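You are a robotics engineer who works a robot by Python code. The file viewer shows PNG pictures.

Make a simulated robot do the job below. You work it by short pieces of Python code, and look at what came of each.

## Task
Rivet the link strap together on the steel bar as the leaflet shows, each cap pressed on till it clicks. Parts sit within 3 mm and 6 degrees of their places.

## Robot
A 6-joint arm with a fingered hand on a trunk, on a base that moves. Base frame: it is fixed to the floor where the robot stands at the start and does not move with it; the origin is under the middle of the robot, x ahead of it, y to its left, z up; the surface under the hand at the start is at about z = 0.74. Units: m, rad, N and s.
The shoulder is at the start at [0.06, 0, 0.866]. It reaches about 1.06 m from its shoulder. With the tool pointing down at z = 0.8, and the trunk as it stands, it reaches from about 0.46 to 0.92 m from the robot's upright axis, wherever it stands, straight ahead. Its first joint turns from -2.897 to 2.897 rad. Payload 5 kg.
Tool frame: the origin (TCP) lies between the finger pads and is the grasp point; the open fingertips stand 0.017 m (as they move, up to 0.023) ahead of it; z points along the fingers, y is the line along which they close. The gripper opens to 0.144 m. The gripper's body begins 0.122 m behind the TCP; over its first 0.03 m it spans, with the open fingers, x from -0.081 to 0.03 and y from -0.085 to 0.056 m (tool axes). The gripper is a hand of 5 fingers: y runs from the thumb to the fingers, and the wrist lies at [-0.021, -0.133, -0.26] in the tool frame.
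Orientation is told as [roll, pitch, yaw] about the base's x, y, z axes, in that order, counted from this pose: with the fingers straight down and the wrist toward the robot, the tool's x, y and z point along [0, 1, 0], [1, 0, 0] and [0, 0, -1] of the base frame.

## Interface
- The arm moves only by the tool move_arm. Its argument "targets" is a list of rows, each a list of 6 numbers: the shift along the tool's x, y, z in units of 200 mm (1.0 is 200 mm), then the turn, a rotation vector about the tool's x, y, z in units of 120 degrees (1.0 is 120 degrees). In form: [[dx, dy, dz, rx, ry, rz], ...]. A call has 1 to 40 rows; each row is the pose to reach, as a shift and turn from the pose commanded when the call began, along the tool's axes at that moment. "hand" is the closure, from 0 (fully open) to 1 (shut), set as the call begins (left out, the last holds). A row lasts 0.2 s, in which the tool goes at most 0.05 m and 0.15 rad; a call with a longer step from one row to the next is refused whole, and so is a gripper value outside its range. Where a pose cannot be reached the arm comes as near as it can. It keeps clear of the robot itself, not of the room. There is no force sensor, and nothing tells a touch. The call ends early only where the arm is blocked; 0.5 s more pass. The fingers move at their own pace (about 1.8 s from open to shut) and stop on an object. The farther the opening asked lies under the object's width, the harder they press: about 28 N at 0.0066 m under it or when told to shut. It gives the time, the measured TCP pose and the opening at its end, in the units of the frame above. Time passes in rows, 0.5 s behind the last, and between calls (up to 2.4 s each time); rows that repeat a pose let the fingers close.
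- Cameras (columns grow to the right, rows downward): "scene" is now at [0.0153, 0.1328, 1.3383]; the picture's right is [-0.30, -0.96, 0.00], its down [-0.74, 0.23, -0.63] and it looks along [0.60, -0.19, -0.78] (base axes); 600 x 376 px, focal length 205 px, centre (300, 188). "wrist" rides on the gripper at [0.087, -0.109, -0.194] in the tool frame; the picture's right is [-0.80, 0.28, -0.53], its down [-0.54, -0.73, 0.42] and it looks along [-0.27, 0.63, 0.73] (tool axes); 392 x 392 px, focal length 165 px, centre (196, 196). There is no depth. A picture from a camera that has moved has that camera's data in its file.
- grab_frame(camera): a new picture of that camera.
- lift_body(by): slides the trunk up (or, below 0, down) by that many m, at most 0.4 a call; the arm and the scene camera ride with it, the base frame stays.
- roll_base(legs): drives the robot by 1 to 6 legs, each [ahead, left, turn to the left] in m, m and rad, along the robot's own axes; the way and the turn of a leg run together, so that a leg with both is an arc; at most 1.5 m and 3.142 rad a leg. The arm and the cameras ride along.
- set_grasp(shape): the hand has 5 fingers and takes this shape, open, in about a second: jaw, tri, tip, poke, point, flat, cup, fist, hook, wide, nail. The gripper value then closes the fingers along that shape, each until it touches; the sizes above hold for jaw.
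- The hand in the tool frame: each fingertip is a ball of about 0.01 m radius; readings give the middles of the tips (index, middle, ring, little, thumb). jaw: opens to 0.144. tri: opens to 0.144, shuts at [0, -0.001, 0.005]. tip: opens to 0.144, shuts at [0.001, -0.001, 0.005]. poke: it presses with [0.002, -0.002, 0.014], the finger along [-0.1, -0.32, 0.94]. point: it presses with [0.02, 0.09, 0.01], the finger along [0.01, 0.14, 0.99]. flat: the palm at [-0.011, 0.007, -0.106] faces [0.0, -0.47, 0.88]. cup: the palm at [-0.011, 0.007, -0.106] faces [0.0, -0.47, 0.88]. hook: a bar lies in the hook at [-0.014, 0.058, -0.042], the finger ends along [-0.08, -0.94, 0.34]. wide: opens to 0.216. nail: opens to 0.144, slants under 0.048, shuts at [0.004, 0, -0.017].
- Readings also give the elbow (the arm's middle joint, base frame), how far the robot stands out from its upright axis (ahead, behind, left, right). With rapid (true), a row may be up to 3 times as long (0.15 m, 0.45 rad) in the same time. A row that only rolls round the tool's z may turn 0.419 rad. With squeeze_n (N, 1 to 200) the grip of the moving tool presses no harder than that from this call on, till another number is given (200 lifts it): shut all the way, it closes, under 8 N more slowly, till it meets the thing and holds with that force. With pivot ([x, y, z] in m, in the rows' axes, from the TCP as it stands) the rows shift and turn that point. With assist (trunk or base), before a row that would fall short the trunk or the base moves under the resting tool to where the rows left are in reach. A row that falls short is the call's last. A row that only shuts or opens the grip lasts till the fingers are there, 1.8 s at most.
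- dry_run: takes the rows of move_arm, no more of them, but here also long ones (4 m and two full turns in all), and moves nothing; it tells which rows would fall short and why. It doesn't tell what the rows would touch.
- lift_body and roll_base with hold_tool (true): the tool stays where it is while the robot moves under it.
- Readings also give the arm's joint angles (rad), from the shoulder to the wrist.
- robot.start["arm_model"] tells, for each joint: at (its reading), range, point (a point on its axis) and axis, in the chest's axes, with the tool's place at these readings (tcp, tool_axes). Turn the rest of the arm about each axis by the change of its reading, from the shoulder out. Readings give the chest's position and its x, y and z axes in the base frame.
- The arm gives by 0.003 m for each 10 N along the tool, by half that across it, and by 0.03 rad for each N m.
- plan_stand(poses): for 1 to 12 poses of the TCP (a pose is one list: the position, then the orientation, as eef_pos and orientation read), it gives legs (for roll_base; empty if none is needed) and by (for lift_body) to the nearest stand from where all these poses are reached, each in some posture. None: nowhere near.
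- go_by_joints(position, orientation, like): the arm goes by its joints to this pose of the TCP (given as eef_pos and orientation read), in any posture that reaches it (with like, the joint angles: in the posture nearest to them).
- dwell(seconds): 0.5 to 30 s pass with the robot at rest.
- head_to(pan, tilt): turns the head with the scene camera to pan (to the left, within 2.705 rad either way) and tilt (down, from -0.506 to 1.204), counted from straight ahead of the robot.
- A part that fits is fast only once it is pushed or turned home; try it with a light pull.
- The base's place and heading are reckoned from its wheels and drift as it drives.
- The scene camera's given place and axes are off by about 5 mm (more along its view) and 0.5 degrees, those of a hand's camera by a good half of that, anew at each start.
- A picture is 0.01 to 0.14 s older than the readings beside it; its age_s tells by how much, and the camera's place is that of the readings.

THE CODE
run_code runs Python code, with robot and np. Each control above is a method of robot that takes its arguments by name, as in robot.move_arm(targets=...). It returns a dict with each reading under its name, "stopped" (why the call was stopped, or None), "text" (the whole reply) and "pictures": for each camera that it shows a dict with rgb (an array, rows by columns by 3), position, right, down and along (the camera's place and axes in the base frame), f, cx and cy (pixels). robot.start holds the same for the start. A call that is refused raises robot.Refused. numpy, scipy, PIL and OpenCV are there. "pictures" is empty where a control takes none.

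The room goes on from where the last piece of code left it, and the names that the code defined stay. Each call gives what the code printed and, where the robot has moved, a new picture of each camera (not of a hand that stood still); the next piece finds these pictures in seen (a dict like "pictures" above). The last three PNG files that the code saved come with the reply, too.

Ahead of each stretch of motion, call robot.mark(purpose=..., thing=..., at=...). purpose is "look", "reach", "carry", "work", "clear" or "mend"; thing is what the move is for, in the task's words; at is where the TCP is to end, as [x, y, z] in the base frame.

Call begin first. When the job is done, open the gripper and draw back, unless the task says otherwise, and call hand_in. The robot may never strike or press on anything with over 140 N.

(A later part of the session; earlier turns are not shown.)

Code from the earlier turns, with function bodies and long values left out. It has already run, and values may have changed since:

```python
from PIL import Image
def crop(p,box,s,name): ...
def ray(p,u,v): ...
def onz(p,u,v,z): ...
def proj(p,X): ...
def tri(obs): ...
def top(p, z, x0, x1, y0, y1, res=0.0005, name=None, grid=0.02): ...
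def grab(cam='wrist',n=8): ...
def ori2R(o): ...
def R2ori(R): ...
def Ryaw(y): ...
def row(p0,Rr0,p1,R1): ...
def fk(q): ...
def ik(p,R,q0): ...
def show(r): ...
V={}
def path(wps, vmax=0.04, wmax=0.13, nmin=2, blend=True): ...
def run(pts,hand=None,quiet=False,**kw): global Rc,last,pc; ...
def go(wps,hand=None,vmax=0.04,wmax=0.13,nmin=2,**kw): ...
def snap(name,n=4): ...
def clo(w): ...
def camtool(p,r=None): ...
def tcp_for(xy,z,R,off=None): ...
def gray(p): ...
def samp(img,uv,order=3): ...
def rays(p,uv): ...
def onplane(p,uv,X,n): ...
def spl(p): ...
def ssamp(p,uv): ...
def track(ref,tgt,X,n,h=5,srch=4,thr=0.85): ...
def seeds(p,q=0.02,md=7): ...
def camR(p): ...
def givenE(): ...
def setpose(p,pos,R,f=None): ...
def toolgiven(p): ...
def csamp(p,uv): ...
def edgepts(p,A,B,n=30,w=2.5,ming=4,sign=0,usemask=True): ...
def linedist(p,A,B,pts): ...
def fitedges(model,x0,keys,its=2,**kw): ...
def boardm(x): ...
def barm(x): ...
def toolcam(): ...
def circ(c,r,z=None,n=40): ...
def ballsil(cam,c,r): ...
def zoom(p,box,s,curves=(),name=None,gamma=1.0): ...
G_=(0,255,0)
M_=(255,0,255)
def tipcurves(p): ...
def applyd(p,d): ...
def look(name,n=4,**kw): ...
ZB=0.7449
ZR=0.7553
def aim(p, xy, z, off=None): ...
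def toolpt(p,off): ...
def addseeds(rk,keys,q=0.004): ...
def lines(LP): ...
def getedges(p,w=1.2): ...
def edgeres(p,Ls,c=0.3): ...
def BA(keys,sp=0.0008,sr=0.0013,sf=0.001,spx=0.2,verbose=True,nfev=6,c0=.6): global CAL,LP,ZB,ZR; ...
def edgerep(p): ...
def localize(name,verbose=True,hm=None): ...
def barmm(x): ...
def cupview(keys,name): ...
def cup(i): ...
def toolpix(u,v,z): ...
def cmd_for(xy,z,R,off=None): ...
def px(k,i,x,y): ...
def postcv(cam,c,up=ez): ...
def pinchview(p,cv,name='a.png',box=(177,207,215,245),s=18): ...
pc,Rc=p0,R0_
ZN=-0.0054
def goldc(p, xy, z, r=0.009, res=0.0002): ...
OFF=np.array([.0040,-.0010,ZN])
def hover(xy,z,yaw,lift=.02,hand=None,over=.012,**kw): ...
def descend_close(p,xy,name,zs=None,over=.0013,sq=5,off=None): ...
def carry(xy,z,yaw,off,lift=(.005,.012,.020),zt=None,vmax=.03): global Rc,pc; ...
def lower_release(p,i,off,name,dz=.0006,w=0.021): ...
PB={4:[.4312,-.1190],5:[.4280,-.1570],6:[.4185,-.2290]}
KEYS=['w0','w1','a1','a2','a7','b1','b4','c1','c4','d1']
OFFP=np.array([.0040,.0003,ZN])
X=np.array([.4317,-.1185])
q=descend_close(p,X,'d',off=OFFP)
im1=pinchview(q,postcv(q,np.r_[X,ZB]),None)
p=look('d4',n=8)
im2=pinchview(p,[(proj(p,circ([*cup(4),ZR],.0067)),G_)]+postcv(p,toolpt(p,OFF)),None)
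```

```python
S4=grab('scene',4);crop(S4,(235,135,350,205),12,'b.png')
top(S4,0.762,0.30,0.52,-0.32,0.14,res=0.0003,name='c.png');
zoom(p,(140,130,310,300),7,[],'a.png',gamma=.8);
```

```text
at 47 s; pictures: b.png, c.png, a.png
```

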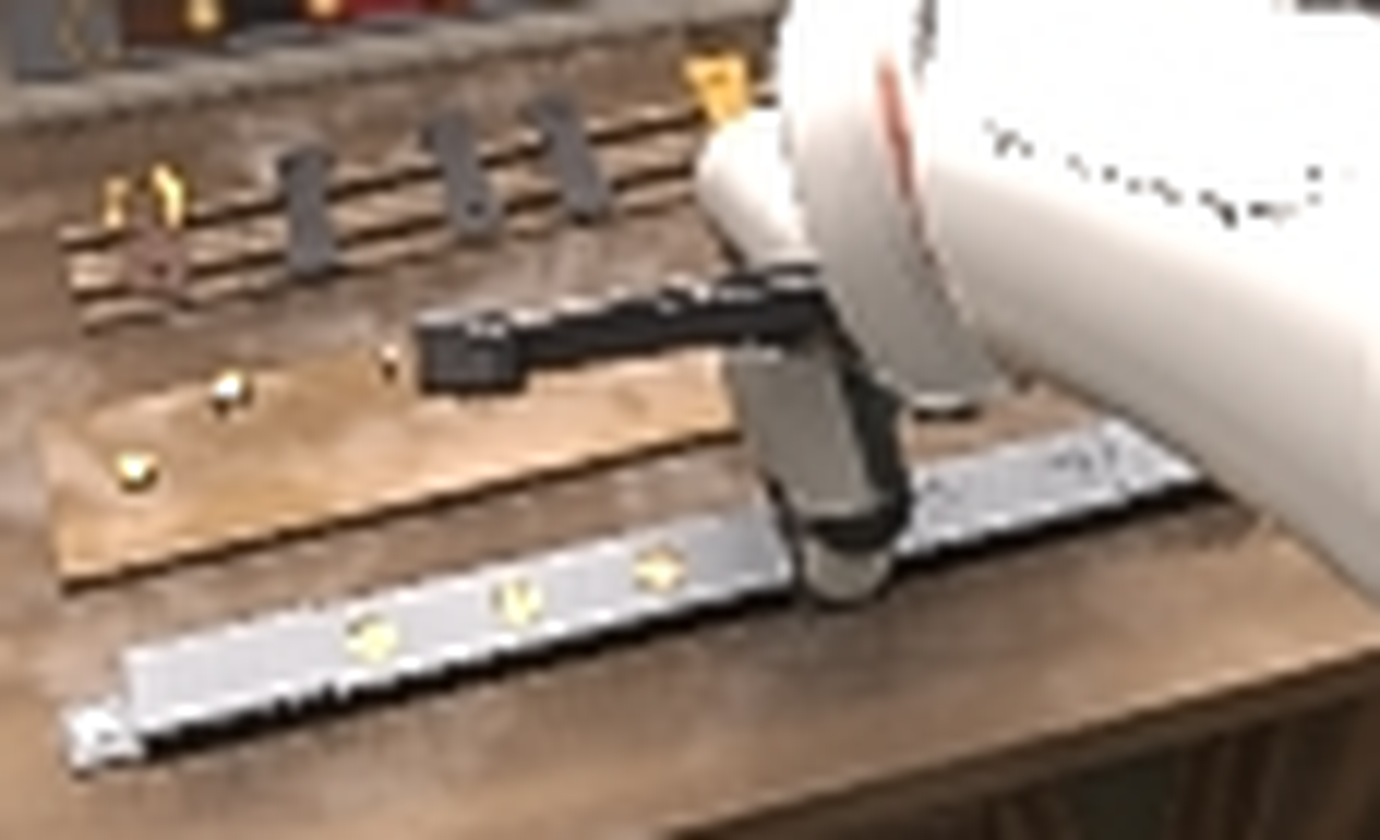

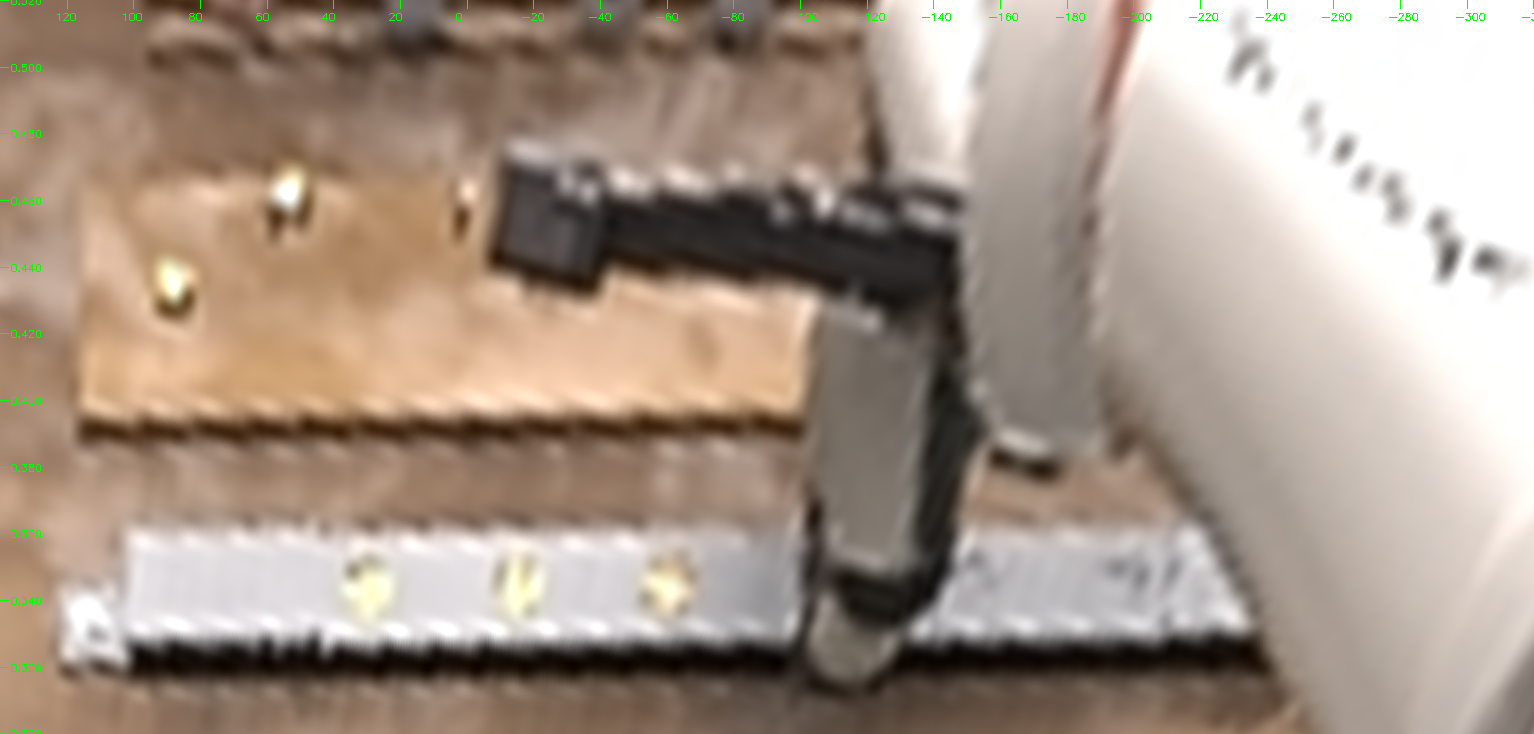

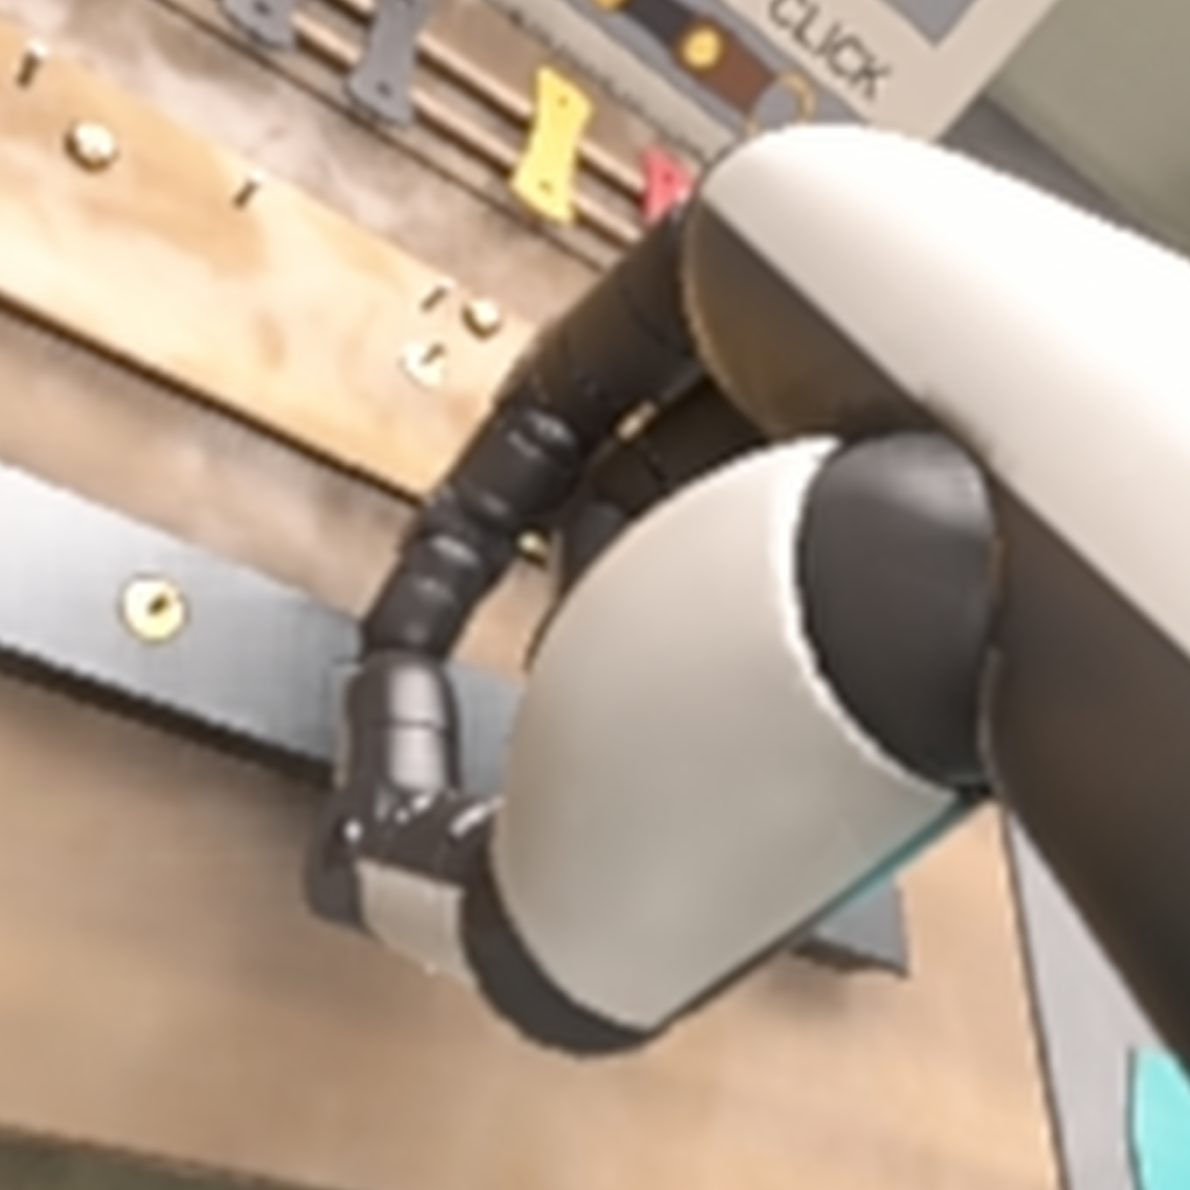

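```python
print(onz(p,140+424/7,130+362/7,ZB+.002),onz(p,140+530/7,130+545/7,ZB+.002),onz(p,140+640/7,130+415/7,ZB+.002),(proj(p,np.r_[PB[5],ZB])-[140,130])*7)
top(p,ZB+.002,0.38,0.475,-0.19,-0.07,res=0.0001,grid=.01,name='a.png');
```

```text
[ 0.4379 -0.1092  0.7489] [ 0.3998 -0.1476  0.7489] [ 0.4606 -0.1826  0.7489] [560.7664 472.438 ]
at 47 s; pictures: a.png
```

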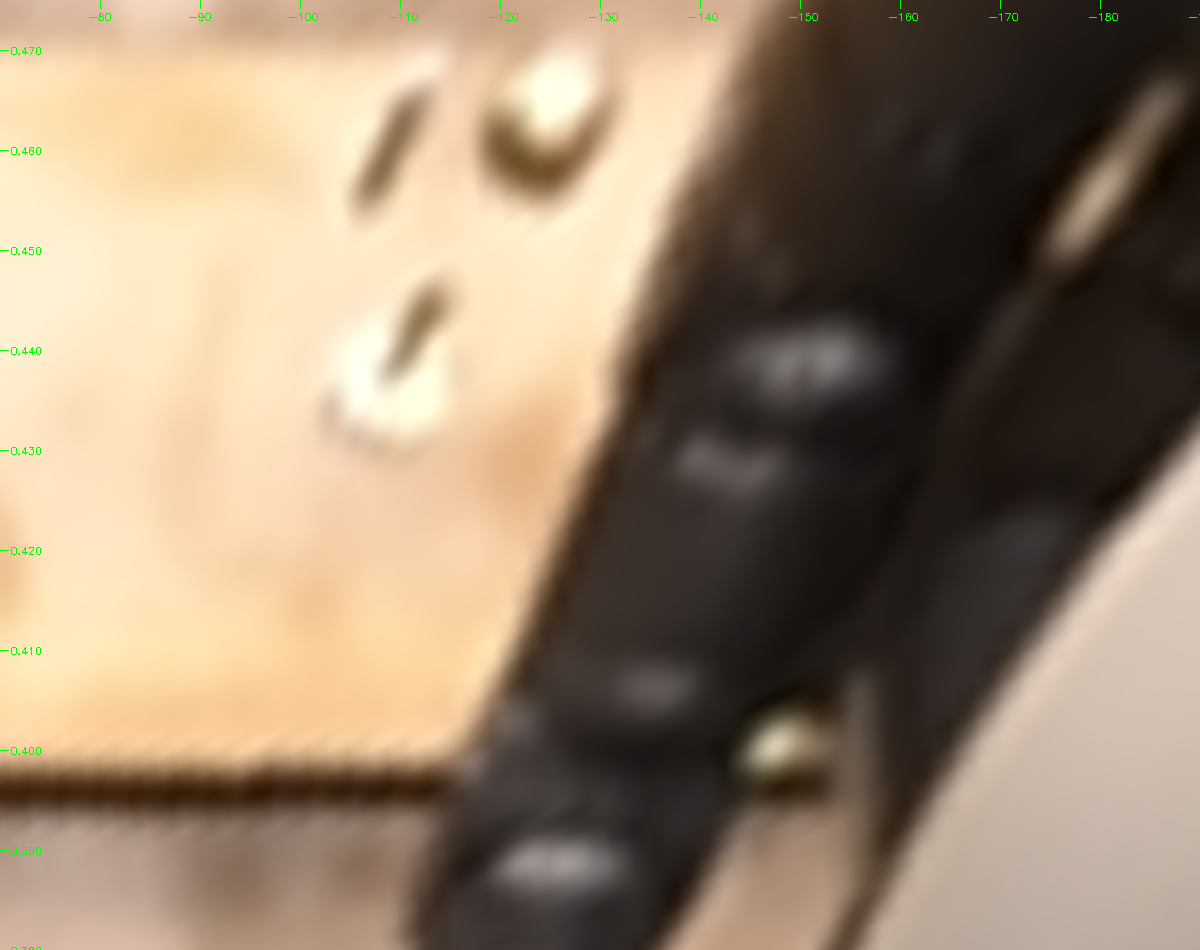

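```python
robot.mark(purpose='mend',thing='fourth post',at=[0.436,-0.111,0.742])
X=np.array([.4375,-.1087]);OFF=np.array([.0030,-.0003,ZN])
hover(X,ZB+.006,np.deg2rad(-68),lift=.012,hand=clo(.021),over=.014)
p=look('e1')
im1=pinchview(p,postcv(p,np.r_[X,ZB]),'a.png',box=(172,200,222,250),s=14)
```

```text
t 49.7 stop None cmd [ 0.4348 -0.1101  0.7529] err mm [-1.  -1.1  0.1] ori err [-0.0008  0.0019  0.0018] w 0.0211 tips [0.0039, 0.0213, -0.0157] [0.0024, -0.0224, -0.0182]
e1 n 109 px 0.24 d [ 2.5  0.6  0.6 -1.9  3.5  0.1] sd [0.05 0.1  0.06] tp [ 0.4337 -0.1104  0.7527] ori [-0.0052 -0.     -1.1876] tp-cmd [-1.1 -0.3 -0.2] [-2.   4.9 -0.8] {0: 0.26, 1: -0.03, 4: -0.09, 5: -0.65}
at 50 s; pictures: scene, wrist, a.png
```

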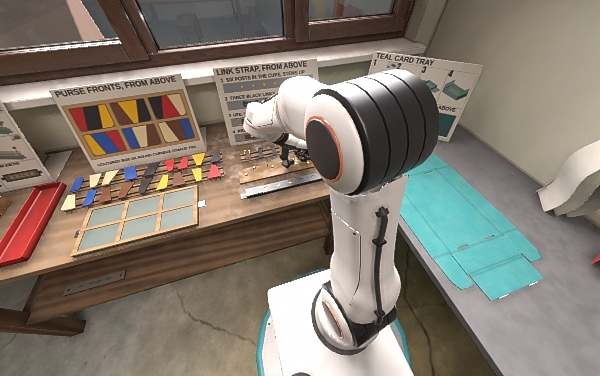

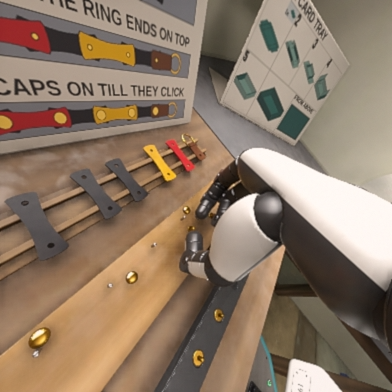

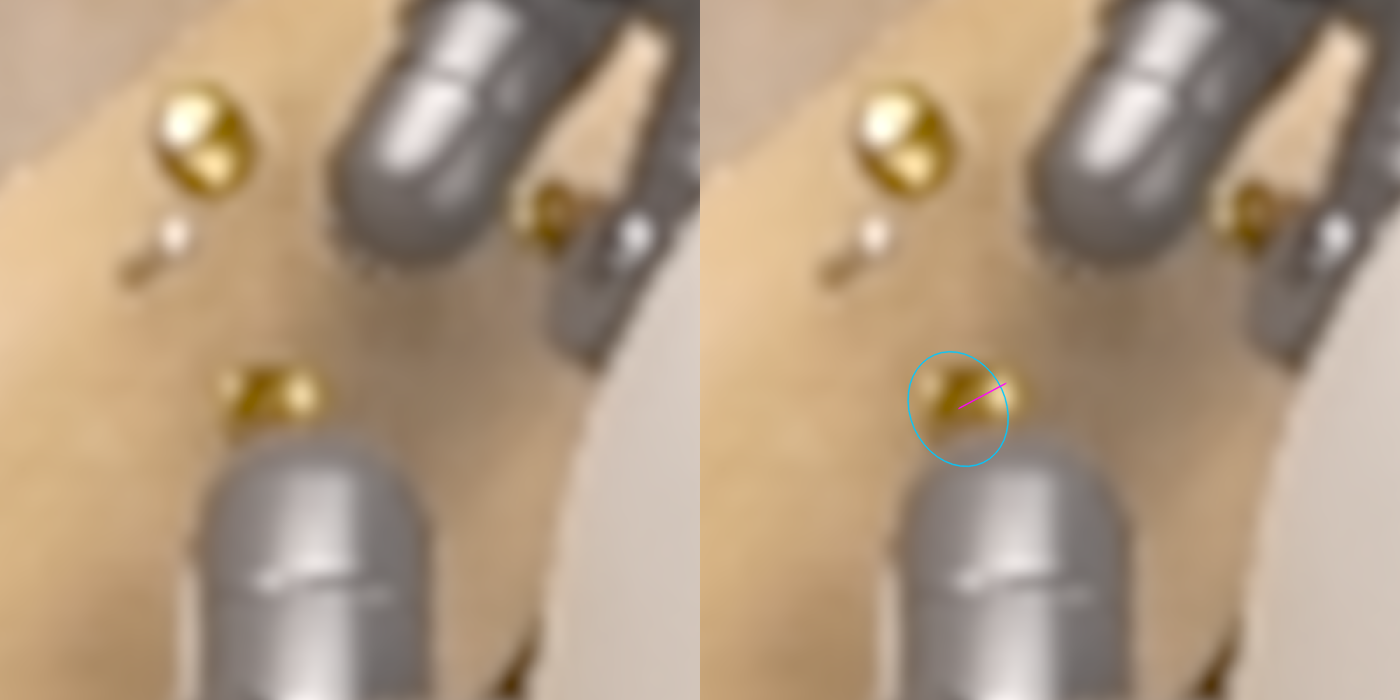

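```python
def descend(p,xy,name,zs=None,over=.0005,off=None):
    zs=ZB if zs is None else zs
    t=aim(p,xy,zs+ZN-over,off)
    go([(np.r_[t[:2],(t[2]+pc[2])/2],Rc),(t,Rc)],vmax=0.005)
    q=look(name);print('part in tool',q['tR'].T@(np.r_[xy,zs]-q['tp']))
    return q
OFFP=np.array([.0026,.0002,ZN]);X=np.array([.4361,-.1086])
q=descend(p,X,'e2',off=OFFP)
pinchview(q,postcv(q,np.r_[X,ZB]));
```

```text
t 50.7 stop None cmd [ 0.4347 -0.1091  0.7411] err mm [-0.8 -0.5  2.3] ori err [-0.0008  0.0019  0.0018] w 0.0211 tips [0.0039, 0.0213, -0.0157] [0.0024, -0.0224, -0.0182]
e2 n 104 px 0.27 d [ 0.9  0.5  1.  -1.3  3.7 -2.6] sd [0.04 0.09 0.07] tp [ 0.4339 -0.1096  0.7424] ori [-0.0049 -0.0007 -1.1866] tp-cmd [-0.8 -0.5  1.2] [-2.5  4.3  0.2] {0: 0.19, 1: -0.02, 4: -0.28, 5: 0.23}
part in tool [ 0.0023 -0.0001 -0.0045]
at 51 s; pictures: scene, wrist, a.png
```

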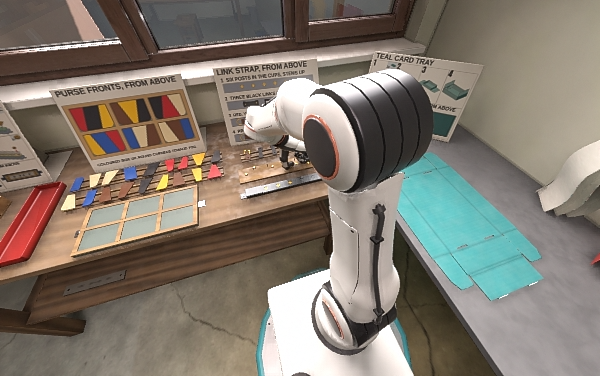

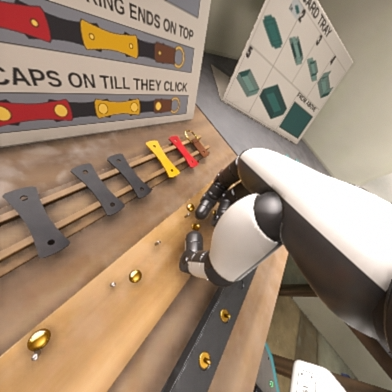

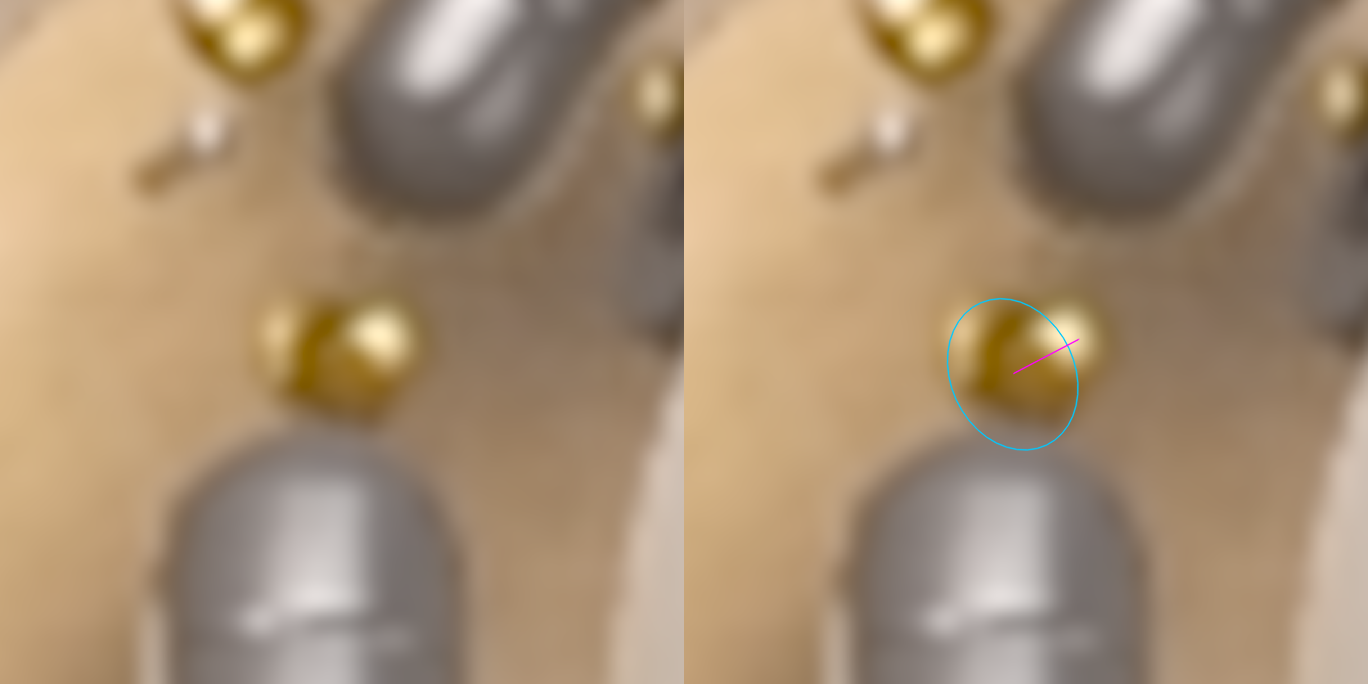

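```python
r=run([(pc,Rc)]*3,hand=1,squeeze_n=5)
p=look('e3')
im1=pinchview(p,postcv(p,np.r_[X,ZB]),'a.png')
if r['width']>.002:
    robot.mark(purpose='carry',thing='fourth post',at=[0.341,-0.106,0.752])
    carry(cup(4)+[0,.001],ZR+ZN+.005,np.deg2rad(-10),np.array([.0045,-.001,ZN]))
    p=look('e4',n=8);print('held',toolpt(p,OFF),cup(4),ZR)
    im2=pinchview(p,[(proj(p,circ([*cup(4),ZR],.0067)),G_)]+postcv(p,toolpt(p,[.0045,-.001,ZN])),None)
    Image.fromarray(np.vstack([im1,im2])).save('a.png')
```

```text
t 52.6 stop None cmd [ 0.4347 -0.1091  0.7411] err mm [-0.9 -0.2  2.6] ori err [0.     0.     0.0018] w 0.0036 tips [0.0054, 0.0113, -0.0161] [0.0025, -0.0148, -0.0166]
e3 n 103 px 0.28 d [ 1.   0.5  1.  -1.   3.3 -2.6] sd [0.04 0.09 0.07] tp [ 0.4339 -0.1093  0.7426] ori [-0.0039 -0.0009 -1.1865] tp-cmd [-0.8 -0.2  1.5] [-2.3  3.3  0.3] {0: 0.19, 1: -0.03, 4: -0.25, 5: 0.12}
t 55.8 stop None cmd [ 0.3415 -0.1056  0.7563] err mm [-1.5 -1.   0.7] ori err [ 0.0049 -0.0009  0.0035] w 0.0032 tips [0.0052, 0.0107, -0.0151] [0.0025, -0.0148, -0.0166]
e4 n 328 px 0.08 d [-0.8  0.5  1.2  0.1 -1.4  1.3] sd [0.08 0.13 0.16] tp [ 0.3404 -0.107   0.7562] ori [ 0.0035 -0.0007 -0.1702] tp-cmd [-1.1 -1.3 -0.1] [ 3.3 -1.3  4.4] {0: -0.02, 1: -0.24, 2: 0.07, 4: 0.45, 5: 0.05}
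held [ 0.3406 -0.104   0.7616] [ 0.3413 -0.102 ] 0.7566791798600395
at 56 s; pictures: scene, wrist, a.png
```

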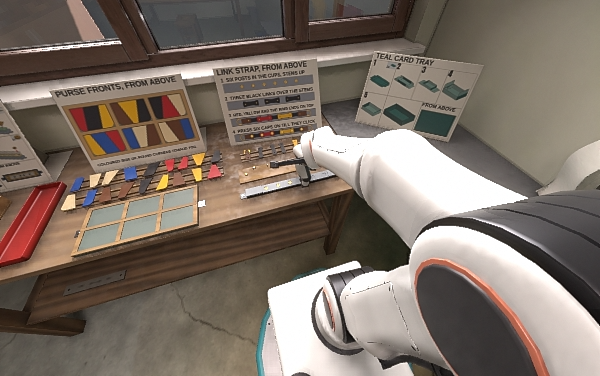

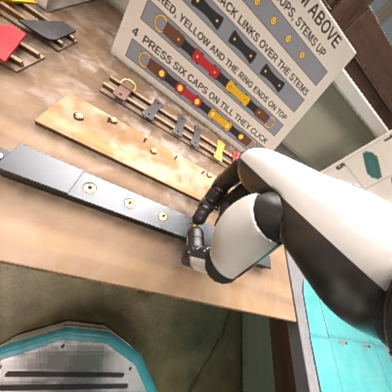

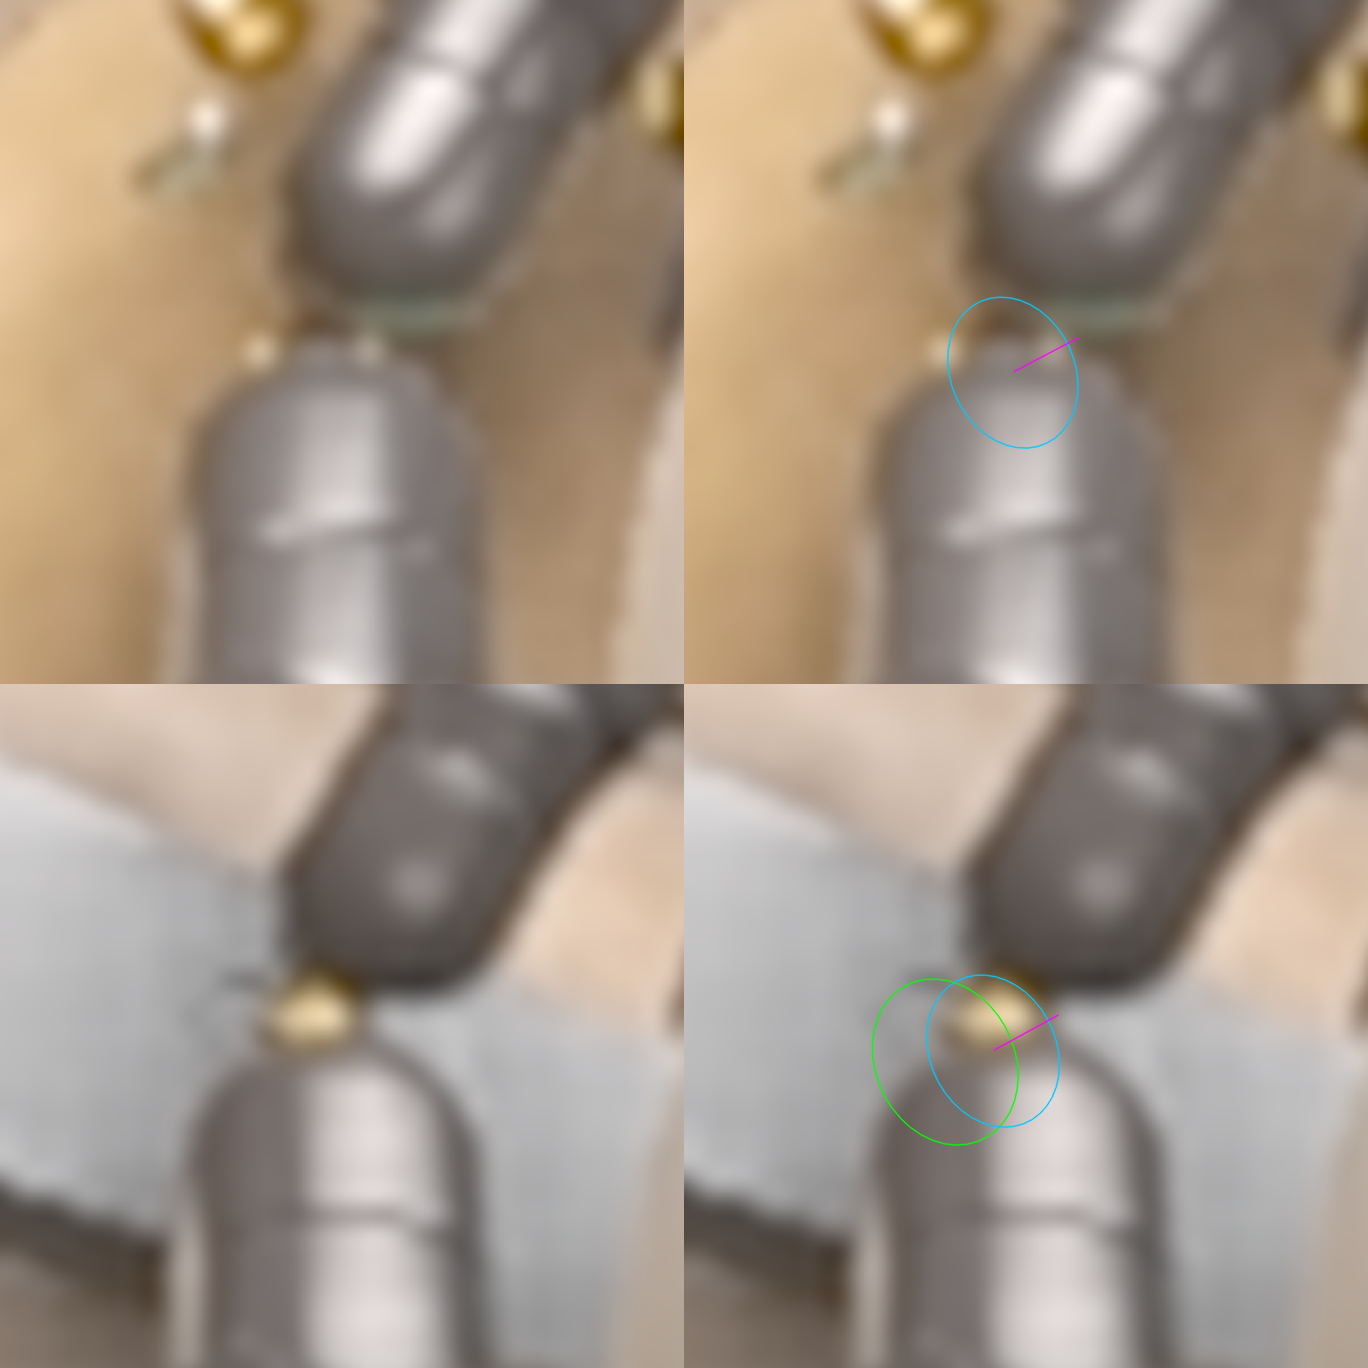

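```python
p=lower_release(p,4,np.array([.0031,-.0013,ZN]),'e',dz=.001)
```

```text
t 56.9 stop None cmd [ 0.3431 -0.1039  0.7523] err mm [-0.6 -1.3  2. ] ori err [0.0051 0.0001 0.0015] w 0.0032 tips [0.0052, 0.0107, -0.0151] [0.0025, -0.0148, -0.0166]
held-cup mm [ 0.8273 -0.5582  1.298 ]
t 57.5 stop None cmd [ 0.3423 -0.1034  0.7523] err mm [ 0.1 -1.8  2. ] ori err [ 0.0049 -0.0009  0.0015] w 0.0033 tips [0.0052, 0.0107, -0.0151] [0.0025, -0.0148, -0.0166]
held-cup mm [ 0.7578 -0.6314  1.2853]
t 59.0 stop None cmd [ 0.3423 -0.1034  0.7523] err mm [ 0.1 -1.8  2. ] ori err [0.0051 0.0001 0.0015] w 0.0207 tips [0.004, 0.021, -0.0154] [0.0024, -0.0216, -0.0167]
er n 321 px 0.08 d [-0.1  0.2 -1.   0.3  0.1  1.5] sd [0.09 0.13 0.17] tp [ 0.3428 -0.1058  0.7526] ori [ 0.0044  0.0009 -0.1722] tp-cmd [ 0.5 -2.4  0.2] [4.5 0.2 2.4] {0: -0.04, 1: -0.17, 2: 0.06, 4: 0.47, 5: 0.05}
at 59 s; pictures: scene, wrist, a.png
```

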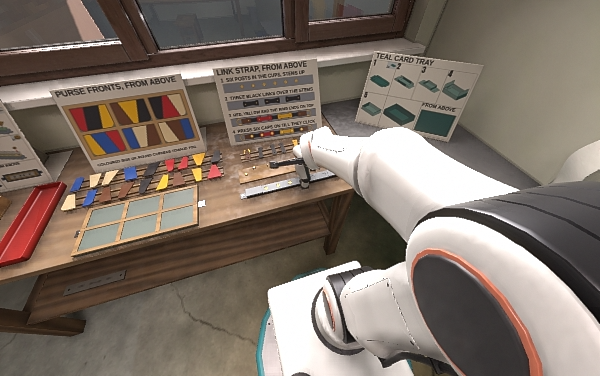

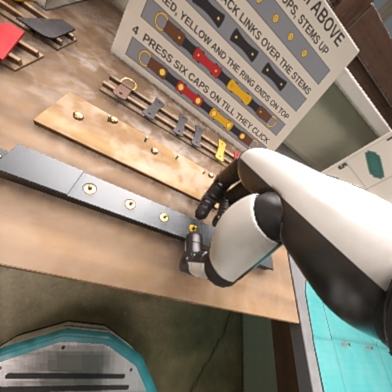

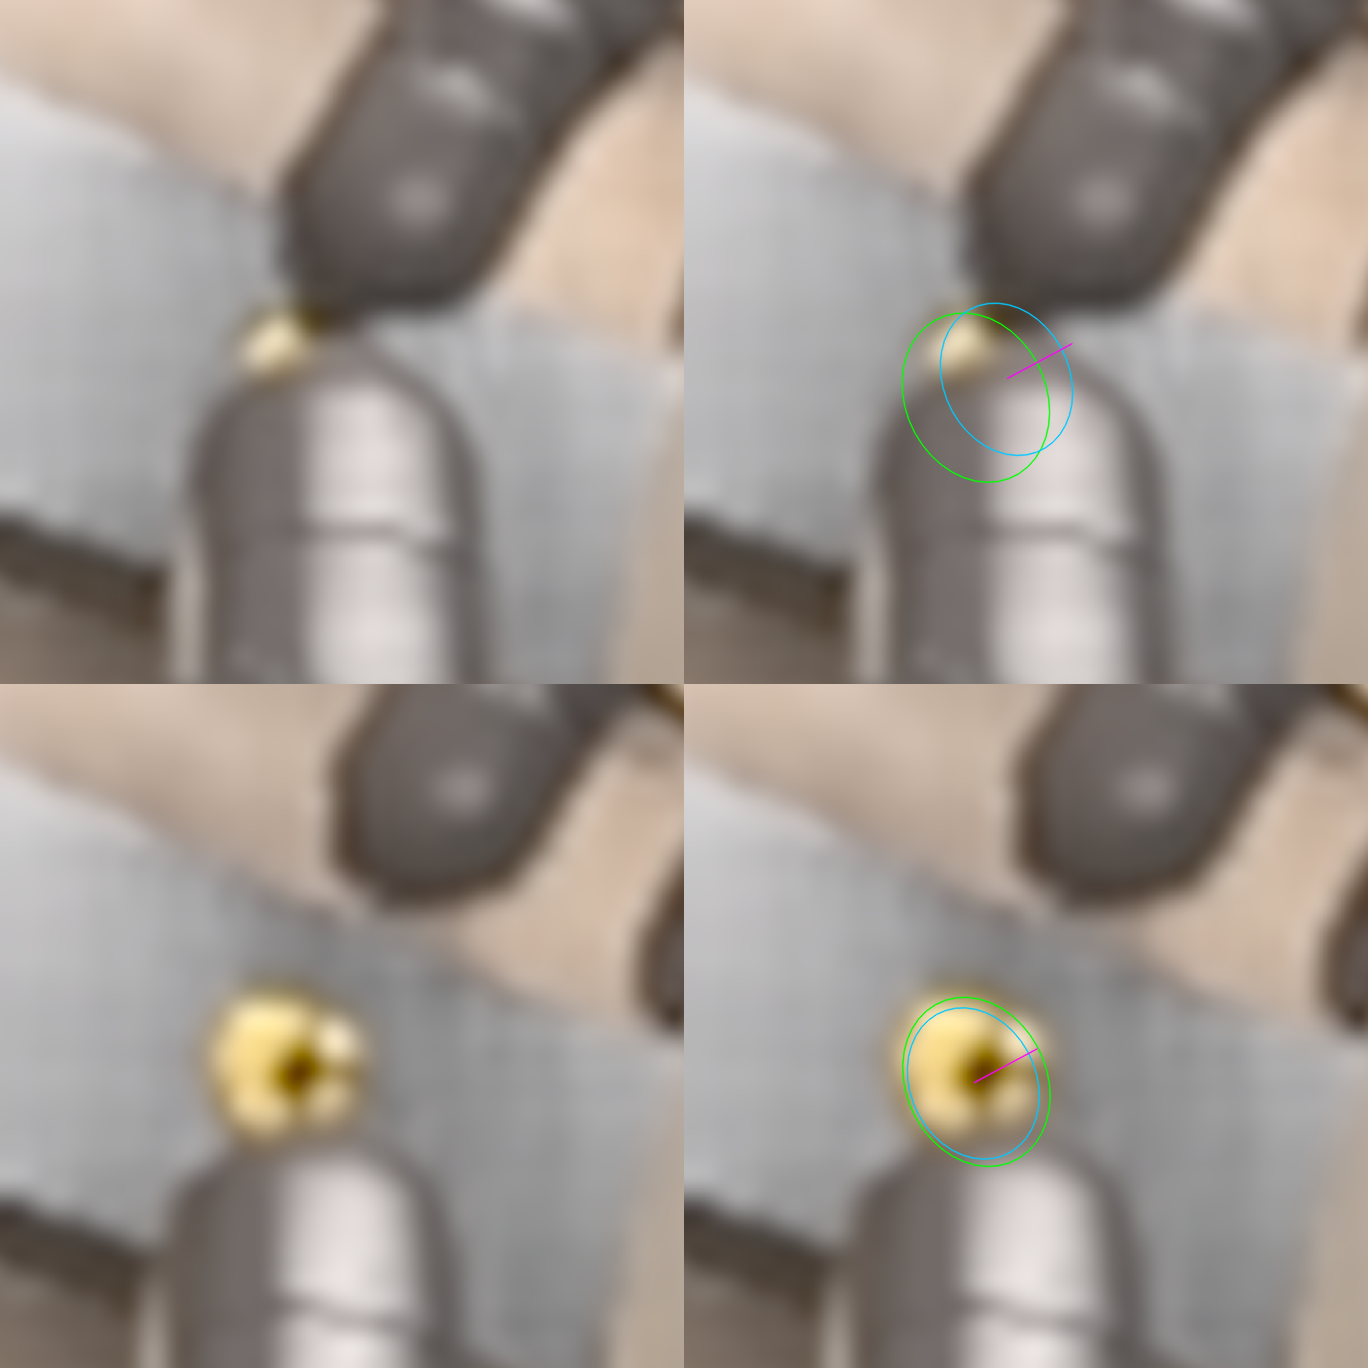

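```python
robot.mark(purpose='reach',thing='fifth post',at=[0.429,-0.16,0.742])
OFF=np.array([.0027,0,ZN])
hover(PB[5],ZB+.006,np.deg2rad(25))
p=look('f1')
im1=pinchview(p,postcv(p,np.r_[PB[5],ZB]),'a.png',box=(172,200,222,250),s=14)
cupview(['f1','e1'],'b.png')
```

```text
t 61.1 stop None cmd [ 0.4291 -0.1594  0.7529] err mm [ 0.1  0.4 -0.2] ori err [ 0.0058 -0.0006  0.0027] w 0.0207 tips [0.004, 0.021, -0.0154] [0.0024, -0.0216, -0.0167]
f1 n 340 px 0.10 d [-1.1 -0.5  0.4 -0.  -0.2 -0. ] sd [0.05 0.05 0.06] tp [ 0.4305 -0.1591  0.7523] ori [ 0.0048 -0.0026  0.4418] tp-cmd [ 1.4  0.3 -0.5] [ 5.4 -0.3  5.5] {0: 0.08, 1: -0.06, 2: 0.0, 3: -0.28, 4: 0.04, 5: -0.07, 6: -0.18, 7: 0.1}
at 61 s; pictures: scene, wrist, a.png, b.png
```

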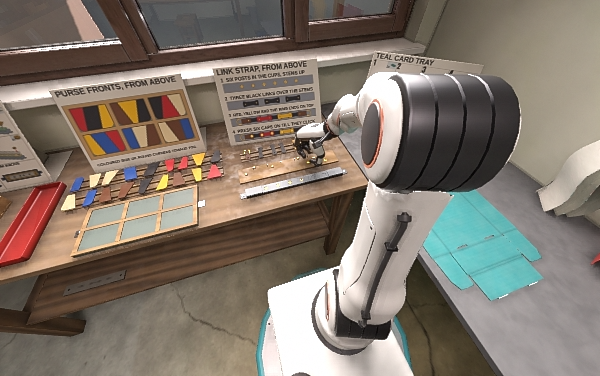

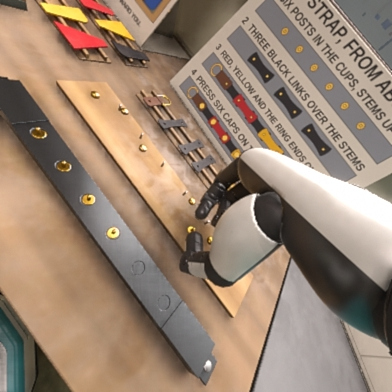

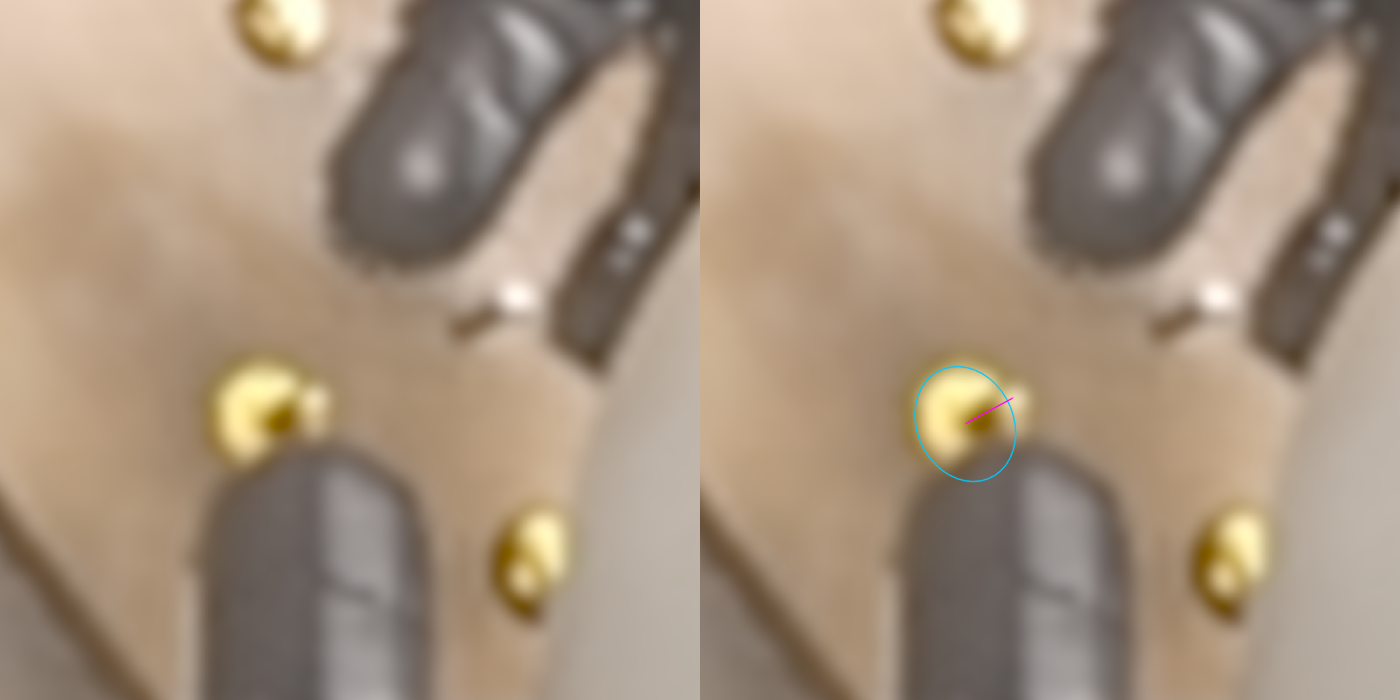

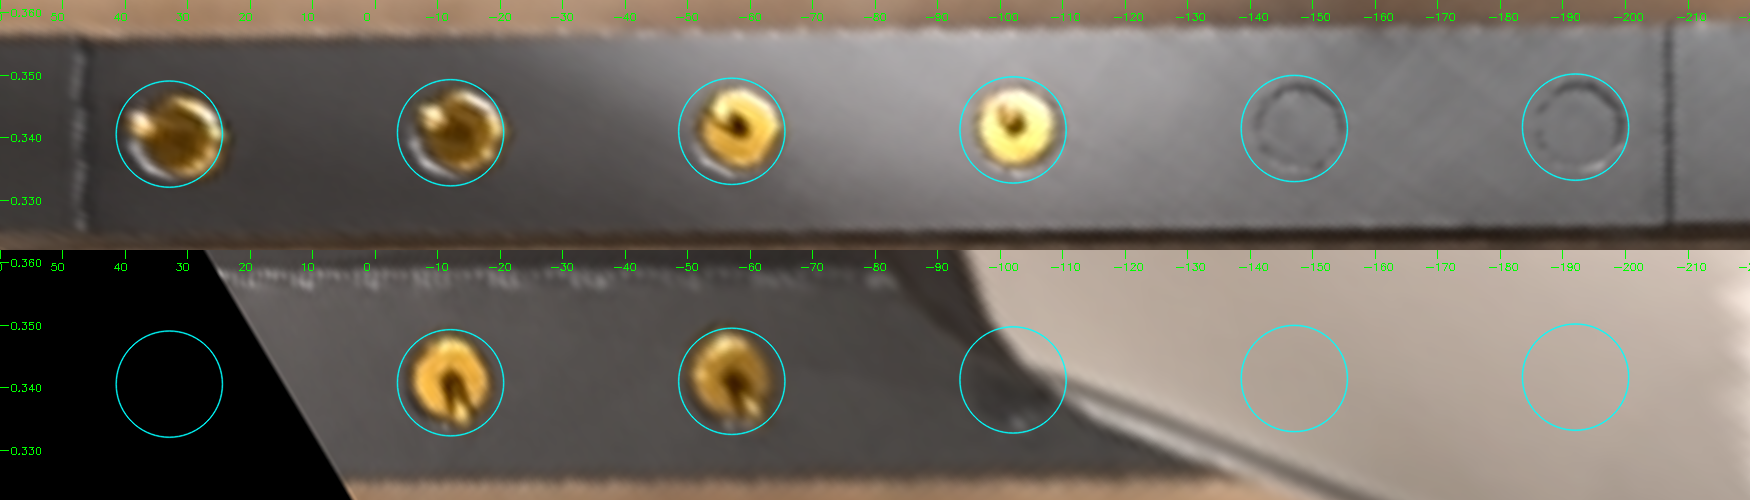

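```python
ks=['b2','b7','c1','c4','e4','f1','d1','e1']
for k in ks:
    if k not in KEYS: localize(k,verbose=False)
rows=[]
for i in (1,2):
    ims=[]
    for k in ks:
        q=V[k];X0=np.r_[cup(i),ZR];c=proj(q,X0);ci=np.round(c).astype(int)
        cv=[(proj(q,circ(X0,.0067)),G_)]+[(proj(q,X0+[0,0,h]),M_) for h in (-.003,0,.006)]
        ims.append(zoom(q,(ci[0]-10,ci[1]-10,ci[0]+10,ci[1]+10),22,cv,gamma=1.2 if k in('b7','c4','e4') else .8) if 10<ci.min() and ci.max()<382 else np.zeros((440,440,3),np.uint8))
    rows+=[np.hstack(ims[:4]),np.hstack(ims[4:])]
Image.fromarray(np.vstack(rows)).save('a.png')
```

```text
at 61 s; pictures: a.png
```

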